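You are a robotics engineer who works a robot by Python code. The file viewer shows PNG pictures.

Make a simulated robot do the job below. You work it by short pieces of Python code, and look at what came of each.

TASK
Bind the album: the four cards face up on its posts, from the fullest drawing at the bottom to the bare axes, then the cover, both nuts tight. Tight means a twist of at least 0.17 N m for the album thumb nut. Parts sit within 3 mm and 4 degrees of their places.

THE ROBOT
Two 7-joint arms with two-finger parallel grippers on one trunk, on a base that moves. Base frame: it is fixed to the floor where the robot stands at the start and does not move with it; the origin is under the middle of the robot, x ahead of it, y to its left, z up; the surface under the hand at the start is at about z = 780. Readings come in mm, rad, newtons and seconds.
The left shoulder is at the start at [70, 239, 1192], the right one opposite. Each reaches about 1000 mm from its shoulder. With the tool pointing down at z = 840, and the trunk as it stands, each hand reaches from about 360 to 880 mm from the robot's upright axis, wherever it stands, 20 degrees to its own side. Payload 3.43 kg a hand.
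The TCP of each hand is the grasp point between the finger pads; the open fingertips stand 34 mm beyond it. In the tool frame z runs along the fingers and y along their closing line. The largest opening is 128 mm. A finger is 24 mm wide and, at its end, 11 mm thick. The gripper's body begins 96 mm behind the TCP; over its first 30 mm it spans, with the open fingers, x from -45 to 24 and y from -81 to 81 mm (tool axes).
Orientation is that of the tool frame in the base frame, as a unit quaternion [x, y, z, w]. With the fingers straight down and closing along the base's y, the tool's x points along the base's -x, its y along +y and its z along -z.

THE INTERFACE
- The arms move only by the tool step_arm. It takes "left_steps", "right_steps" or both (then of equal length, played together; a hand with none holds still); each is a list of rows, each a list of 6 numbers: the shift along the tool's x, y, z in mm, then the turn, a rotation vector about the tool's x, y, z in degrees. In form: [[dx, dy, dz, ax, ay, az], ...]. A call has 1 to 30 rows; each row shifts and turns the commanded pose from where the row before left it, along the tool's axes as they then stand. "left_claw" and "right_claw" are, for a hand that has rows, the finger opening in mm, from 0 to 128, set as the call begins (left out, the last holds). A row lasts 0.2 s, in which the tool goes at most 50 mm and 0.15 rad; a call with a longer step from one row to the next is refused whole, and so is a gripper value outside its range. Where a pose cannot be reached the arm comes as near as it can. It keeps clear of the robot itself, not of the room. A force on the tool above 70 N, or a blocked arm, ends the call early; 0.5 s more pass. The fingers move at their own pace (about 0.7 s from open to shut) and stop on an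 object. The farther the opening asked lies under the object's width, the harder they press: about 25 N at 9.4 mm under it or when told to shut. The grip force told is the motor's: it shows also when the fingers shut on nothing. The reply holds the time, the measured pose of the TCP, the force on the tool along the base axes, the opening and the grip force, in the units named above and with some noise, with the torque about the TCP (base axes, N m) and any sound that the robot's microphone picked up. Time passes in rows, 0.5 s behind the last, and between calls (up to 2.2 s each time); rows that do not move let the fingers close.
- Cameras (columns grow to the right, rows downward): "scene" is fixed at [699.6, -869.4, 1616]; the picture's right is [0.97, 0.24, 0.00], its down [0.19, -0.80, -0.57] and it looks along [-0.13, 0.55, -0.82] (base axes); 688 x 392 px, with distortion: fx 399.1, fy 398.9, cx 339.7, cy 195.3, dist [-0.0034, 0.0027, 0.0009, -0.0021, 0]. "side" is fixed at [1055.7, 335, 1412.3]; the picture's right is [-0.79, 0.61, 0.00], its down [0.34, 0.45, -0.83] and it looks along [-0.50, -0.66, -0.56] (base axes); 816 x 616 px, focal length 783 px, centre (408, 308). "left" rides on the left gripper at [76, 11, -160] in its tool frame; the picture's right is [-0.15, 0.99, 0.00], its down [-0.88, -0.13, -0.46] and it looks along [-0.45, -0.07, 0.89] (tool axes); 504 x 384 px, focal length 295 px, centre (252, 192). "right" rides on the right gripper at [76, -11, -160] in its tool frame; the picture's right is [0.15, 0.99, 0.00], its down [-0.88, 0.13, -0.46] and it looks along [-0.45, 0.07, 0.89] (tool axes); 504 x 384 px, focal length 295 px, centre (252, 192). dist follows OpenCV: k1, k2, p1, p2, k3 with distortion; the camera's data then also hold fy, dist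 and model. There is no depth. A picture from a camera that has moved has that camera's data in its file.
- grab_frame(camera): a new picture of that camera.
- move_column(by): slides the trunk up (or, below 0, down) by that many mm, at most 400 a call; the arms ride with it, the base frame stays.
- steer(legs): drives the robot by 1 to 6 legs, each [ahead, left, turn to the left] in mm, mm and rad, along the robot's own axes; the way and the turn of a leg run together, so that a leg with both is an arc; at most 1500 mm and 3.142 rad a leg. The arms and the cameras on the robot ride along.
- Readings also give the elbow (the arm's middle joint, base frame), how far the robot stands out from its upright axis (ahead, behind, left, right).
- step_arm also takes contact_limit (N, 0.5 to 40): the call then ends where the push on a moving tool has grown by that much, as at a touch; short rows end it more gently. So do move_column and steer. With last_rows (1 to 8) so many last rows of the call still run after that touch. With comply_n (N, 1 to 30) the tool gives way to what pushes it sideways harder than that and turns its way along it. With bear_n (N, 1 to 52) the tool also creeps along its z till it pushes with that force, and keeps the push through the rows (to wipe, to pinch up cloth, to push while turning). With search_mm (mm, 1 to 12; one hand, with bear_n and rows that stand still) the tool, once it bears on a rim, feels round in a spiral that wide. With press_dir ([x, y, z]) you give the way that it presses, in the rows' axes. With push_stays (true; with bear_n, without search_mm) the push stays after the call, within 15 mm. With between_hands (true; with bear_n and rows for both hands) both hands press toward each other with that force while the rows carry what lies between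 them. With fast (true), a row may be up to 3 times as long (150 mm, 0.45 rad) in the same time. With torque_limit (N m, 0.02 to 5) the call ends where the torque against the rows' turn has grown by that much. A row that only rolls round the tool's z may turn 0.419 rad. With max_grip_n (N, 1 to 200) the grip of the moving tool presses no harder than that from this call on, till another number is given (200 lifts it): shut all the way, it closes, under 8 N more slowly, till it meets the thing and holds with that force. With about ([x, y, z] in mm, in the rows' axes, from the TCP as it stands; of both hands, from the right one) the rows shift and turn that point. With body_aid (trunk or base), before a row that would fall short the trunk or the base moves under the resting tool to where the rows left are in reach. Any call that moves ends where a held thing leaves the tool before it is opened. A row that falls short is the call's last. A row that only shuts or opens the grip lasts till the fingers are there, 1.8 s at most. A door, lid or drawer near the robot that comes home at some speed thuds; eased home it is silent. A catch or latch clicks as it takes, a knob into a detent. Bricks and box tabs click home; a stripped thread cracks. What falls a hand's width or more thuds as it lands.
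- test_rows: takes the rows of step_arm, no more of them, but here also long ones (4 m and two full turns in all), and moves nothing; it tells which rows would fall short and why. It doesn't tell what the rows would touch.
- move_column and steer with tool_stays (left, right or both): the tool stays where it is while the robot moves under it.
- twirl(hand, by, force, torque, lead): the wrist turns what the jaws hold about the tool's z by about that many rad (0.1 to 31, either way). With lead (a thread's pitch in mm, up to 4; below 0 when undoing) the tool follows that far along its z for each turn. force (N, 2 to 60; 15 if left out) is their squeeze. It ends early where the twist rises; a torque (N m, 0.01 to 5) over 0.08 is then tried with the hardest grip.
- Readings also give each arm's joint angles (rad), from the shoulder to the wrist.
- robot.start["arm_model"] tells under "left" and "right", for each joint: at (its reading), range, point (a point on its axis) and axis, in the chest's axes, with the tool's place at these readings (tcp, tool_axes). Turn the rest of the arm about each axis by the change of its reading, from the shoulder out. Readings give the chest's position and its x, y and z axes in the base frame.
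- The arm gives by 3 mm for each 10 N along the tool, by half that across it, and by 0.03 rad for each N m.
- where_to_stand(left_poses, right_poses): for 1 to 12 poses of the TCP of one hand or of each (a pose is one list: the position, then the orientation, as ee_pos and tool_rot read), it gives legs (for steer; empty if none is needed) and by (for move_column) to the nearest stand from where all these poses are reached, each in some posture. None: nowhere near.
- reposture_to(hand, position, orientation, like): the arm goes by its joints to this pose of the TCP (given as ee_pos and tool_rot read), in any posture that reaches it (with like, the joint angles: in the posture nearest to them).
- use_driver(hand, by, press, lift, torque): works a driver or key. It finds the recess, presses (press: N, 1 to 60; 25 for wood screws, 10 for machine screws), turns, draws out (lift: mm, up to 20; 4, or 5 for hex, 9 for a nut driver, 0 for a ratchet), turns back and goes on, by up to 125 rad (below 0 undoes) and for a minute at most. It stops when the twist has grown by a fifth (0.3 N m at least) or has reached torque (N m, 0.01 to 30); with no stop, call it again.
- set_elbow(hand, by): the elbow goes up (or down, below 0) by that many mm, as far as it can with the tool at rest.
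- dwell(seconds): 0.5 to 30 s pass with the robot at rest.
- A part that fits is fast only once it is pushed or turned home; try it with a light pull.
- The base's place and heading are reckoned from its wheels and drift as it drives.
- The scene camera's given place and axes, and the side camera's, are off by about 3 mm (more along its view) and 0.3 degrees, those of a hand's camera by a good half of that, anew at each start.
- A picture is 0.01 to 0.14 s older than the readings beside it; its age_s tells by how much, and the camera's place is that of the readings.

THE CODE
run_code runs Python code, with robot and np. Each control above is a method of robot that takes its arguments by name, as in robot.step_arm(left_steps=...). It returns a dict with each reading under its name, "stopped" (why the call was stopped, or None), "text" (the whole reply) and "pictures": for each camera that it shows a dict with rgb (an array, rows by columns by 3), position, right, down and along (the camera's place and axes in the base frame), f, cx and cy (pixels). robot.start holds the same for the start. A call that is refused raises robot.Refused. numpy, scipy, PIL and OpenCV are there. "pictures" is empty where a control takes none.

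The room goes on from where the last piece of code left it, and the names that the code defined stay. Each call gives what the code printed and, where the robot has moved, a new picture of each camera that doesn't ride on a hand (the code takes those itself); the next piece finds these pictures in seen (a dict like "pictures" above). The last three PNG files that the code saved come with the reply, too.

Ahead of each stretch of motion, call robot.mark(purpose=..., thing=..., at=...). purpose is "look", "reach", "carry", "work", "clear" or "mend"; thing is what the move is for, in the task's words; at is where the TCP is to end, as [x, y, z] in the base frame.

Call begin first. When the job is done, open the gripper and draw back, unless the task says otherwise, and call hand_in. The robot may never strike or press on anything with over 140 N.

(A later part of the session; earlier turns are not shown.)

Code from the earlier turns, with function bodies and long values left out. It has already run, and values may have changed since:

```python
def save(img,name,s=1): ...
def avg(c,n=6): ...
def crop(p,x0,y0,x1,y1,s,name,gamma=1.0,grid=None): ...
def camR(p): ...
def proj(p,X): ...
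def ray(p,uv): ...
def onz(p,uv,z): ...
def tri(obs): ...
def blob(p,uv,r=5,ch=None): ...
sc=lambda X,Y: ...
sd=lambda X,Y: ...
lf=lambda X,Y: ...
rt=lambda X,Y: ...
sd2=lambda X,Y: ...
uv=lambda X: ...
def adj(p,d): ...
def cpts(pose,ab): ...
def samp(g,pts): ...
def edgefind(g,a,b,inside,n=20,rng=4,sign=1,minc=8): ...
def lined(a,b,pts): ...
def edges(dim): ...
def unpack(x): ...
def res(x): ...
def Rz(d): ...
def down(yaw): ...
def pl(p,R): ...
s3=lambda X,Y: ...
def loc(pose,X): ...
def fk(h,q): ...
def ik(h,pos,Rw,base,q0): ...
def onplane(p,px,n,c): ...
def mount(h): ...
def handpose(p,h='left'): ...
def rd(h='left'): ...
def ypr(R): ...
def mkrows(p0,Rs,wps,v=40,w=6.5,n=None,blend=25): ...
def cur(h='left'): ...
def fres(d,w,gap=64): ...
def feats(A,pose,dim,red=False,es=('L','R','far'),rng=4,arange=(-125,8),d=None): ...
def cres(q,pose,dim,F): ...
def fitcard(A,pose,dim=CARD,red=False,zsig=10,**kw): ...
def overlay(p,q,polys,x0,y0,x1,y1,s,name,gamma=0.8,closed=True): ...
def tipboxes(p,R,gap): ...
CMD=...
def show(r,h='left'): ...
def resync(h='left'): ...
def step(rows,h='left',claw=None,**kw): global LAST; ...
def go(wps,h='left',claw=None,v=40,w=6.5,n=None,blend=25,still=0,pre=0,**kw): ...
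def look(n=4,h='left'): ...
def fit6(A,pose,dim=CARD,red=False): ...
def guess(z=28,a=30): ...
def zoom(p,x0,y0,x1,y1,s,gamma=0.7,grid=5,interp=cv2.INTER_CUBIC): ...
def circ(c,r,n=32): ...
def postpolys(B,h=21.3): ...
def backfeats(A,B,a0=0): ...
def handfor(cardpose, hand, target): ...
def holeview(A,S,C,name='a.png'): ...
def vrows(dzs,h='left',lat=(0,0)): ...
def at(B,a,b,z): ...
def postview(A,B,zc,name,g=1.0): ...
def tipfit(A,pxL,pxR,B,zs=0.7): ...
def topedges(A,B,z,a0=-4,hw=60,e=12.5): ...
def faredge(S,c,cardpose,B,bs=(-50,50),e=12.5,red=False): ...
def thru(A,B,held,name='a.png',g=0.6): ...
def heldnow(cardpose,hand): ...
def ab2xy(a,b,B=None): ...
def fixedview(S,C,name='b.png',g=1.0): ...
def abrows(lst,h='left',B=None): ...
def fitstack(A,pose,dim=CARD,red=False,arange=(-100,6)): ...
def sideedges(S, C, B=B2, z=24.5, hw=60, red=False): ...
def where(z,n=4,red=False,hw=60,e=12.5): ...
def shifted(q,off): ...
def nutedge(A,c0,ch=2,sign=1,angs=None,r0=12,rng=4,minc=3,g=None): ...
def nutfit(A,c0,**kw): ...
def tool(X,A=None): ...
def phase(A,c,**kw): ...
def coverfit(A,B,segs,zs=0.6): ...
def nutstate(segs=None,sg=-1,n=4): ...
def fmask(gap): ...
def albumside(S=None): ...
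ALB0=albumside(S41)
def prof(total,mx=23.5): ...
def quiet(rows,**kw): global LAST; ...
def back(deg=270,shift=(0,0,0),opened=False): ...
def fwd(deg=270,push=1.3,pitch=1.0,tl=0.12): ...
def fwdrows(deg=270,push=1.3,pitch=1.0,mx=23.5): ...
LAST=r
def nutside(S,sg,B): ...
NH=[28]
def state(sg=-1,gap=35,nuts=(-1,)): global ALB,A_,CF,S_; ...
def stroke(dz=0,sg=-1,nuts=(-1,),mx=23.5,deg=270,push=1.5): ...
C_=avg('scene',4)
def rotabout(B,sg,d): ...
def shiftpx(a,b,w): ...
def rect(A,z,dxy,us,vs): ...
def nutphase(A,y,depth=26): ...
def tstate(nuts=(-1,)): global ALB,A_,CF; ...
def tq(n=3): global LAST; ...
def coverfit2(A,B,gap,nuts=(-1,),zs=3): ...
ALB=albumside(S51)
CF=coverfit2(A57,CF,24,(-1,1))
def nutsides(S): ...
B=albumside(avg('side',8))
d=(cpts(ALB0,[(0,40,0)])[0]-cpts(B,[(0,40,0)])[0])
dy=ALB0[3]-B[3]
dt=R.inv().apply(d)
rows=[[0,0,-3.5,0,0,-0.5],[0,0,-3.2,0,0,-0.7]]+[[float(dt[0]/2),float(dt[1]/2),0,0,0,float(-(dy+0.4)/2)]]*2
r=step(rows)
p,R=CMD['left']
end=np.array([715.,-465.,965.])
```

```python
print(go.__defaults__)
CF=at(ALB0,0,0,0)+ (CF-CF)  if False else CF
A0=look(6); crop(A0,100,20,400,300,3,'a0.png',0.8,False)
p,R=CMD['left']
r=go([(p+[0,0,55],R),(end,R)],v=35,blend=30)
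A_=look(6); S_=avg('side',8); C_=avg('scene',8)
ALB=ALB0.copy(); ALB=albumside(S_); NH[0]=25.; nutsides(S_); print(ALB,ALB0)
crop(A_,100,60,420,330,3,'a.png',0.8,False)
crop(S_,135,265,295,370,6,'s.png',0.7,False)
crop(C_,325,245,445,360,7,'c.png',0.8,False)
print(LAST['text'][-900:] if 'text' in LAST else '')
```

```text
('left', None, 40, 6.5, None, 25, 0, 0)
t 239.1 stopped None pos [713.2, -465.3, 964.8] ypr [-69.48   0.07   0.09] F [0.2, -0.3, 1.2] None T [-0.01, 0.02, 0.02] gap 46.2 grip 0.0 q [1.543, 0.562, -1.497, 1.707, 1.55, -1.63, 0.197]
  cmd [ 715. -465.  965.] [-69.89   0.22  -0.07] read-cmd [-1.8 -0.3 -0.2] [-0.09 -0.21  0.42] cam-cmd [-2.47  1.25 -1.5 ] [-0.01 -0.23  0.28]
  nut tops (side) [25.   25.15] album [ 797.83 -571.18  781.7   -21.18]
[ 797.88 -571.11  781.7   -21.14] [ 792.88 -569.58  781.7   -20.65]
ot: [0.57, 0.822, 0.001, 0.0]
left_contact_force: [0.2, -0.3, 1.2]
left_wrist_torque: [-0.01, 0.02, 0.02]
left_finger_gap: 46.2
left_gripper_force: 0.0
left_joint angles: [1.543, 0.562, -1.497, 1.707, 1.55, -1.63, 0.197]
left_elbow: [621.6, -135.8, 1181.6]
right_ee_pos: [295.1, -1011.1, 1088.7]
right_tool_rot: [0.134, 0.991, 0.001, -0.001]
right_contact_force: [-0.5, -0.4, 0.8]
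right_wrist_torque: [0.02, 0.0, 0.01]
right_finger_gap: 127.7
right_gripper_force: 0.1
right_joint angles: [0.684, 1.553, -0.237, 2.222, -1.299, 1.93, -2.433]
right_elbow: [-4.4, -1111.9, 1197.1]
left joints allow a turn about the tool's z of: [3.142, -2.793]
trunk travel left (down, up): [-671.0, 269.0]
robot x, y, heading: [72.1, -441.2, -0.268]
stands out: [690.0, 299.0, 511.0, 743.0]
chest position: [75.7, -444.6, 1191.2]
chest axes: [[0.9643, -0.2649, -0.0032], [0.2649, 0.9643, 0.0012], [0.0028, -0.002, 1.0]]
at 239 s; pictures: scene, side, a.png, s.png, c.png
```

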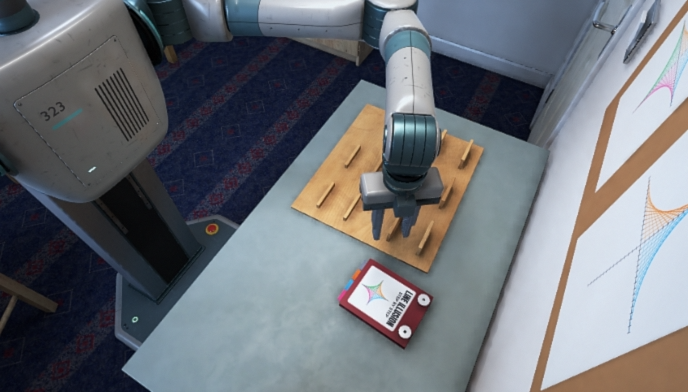

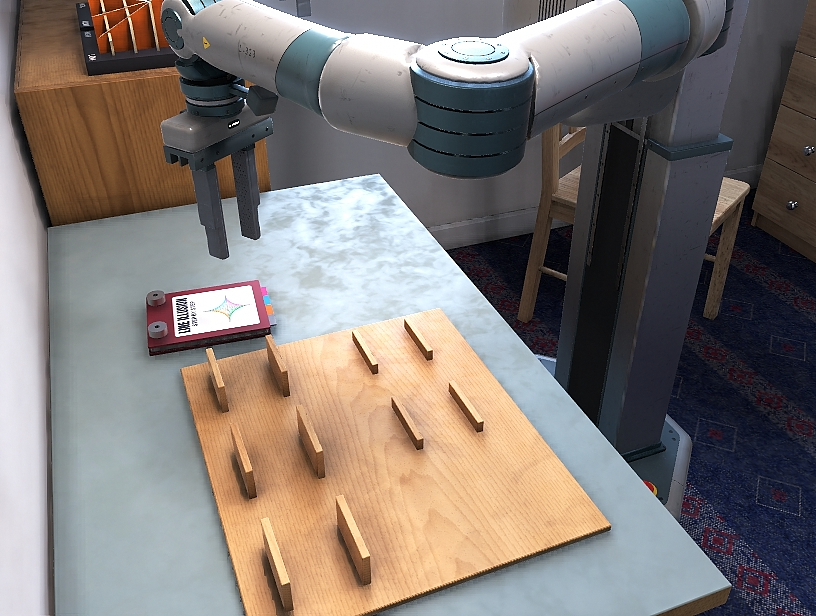

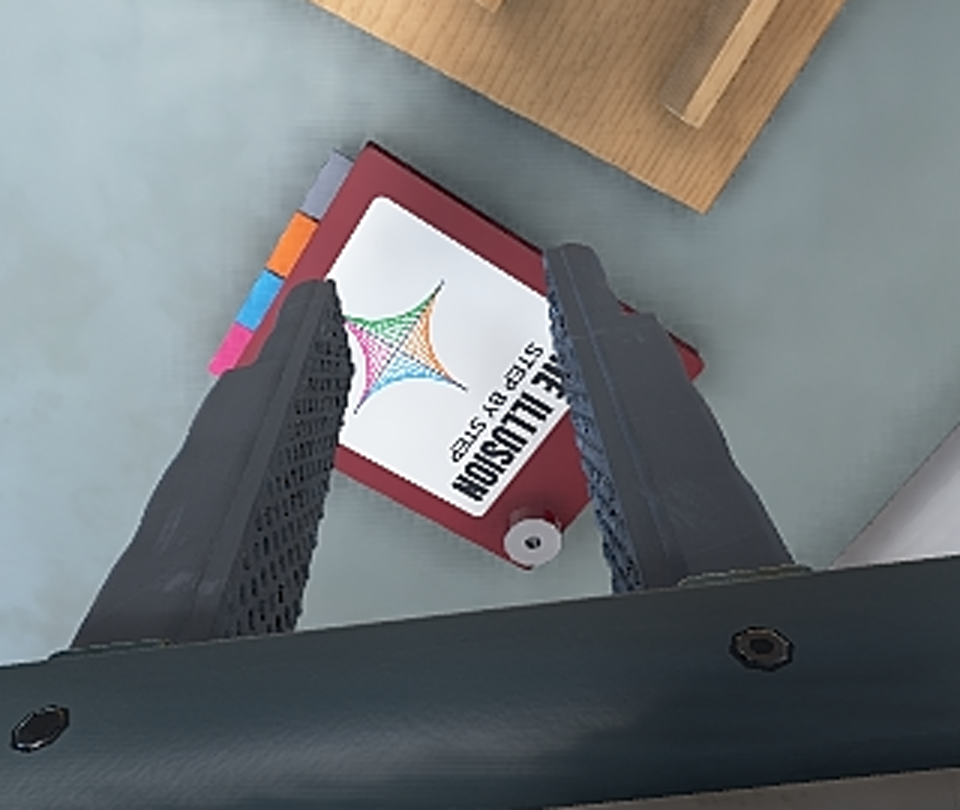

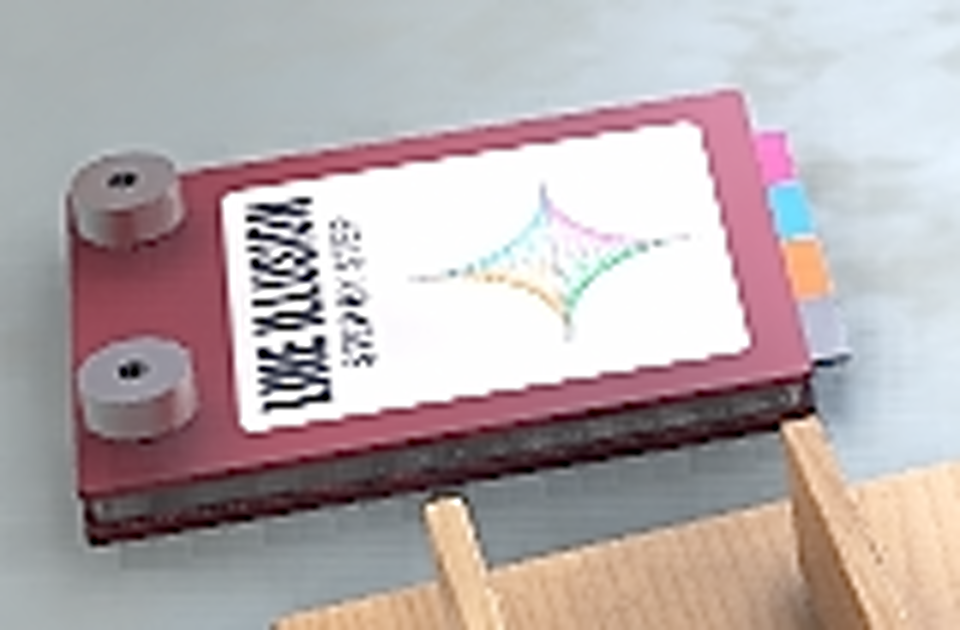

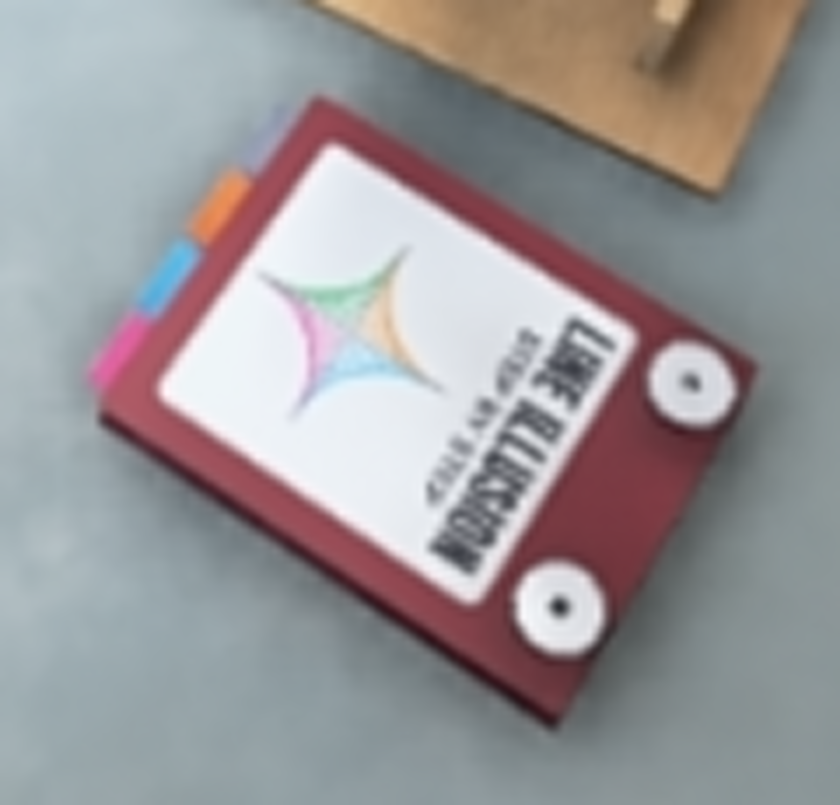

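Request:
hand_in()

```text
Handed in.
```

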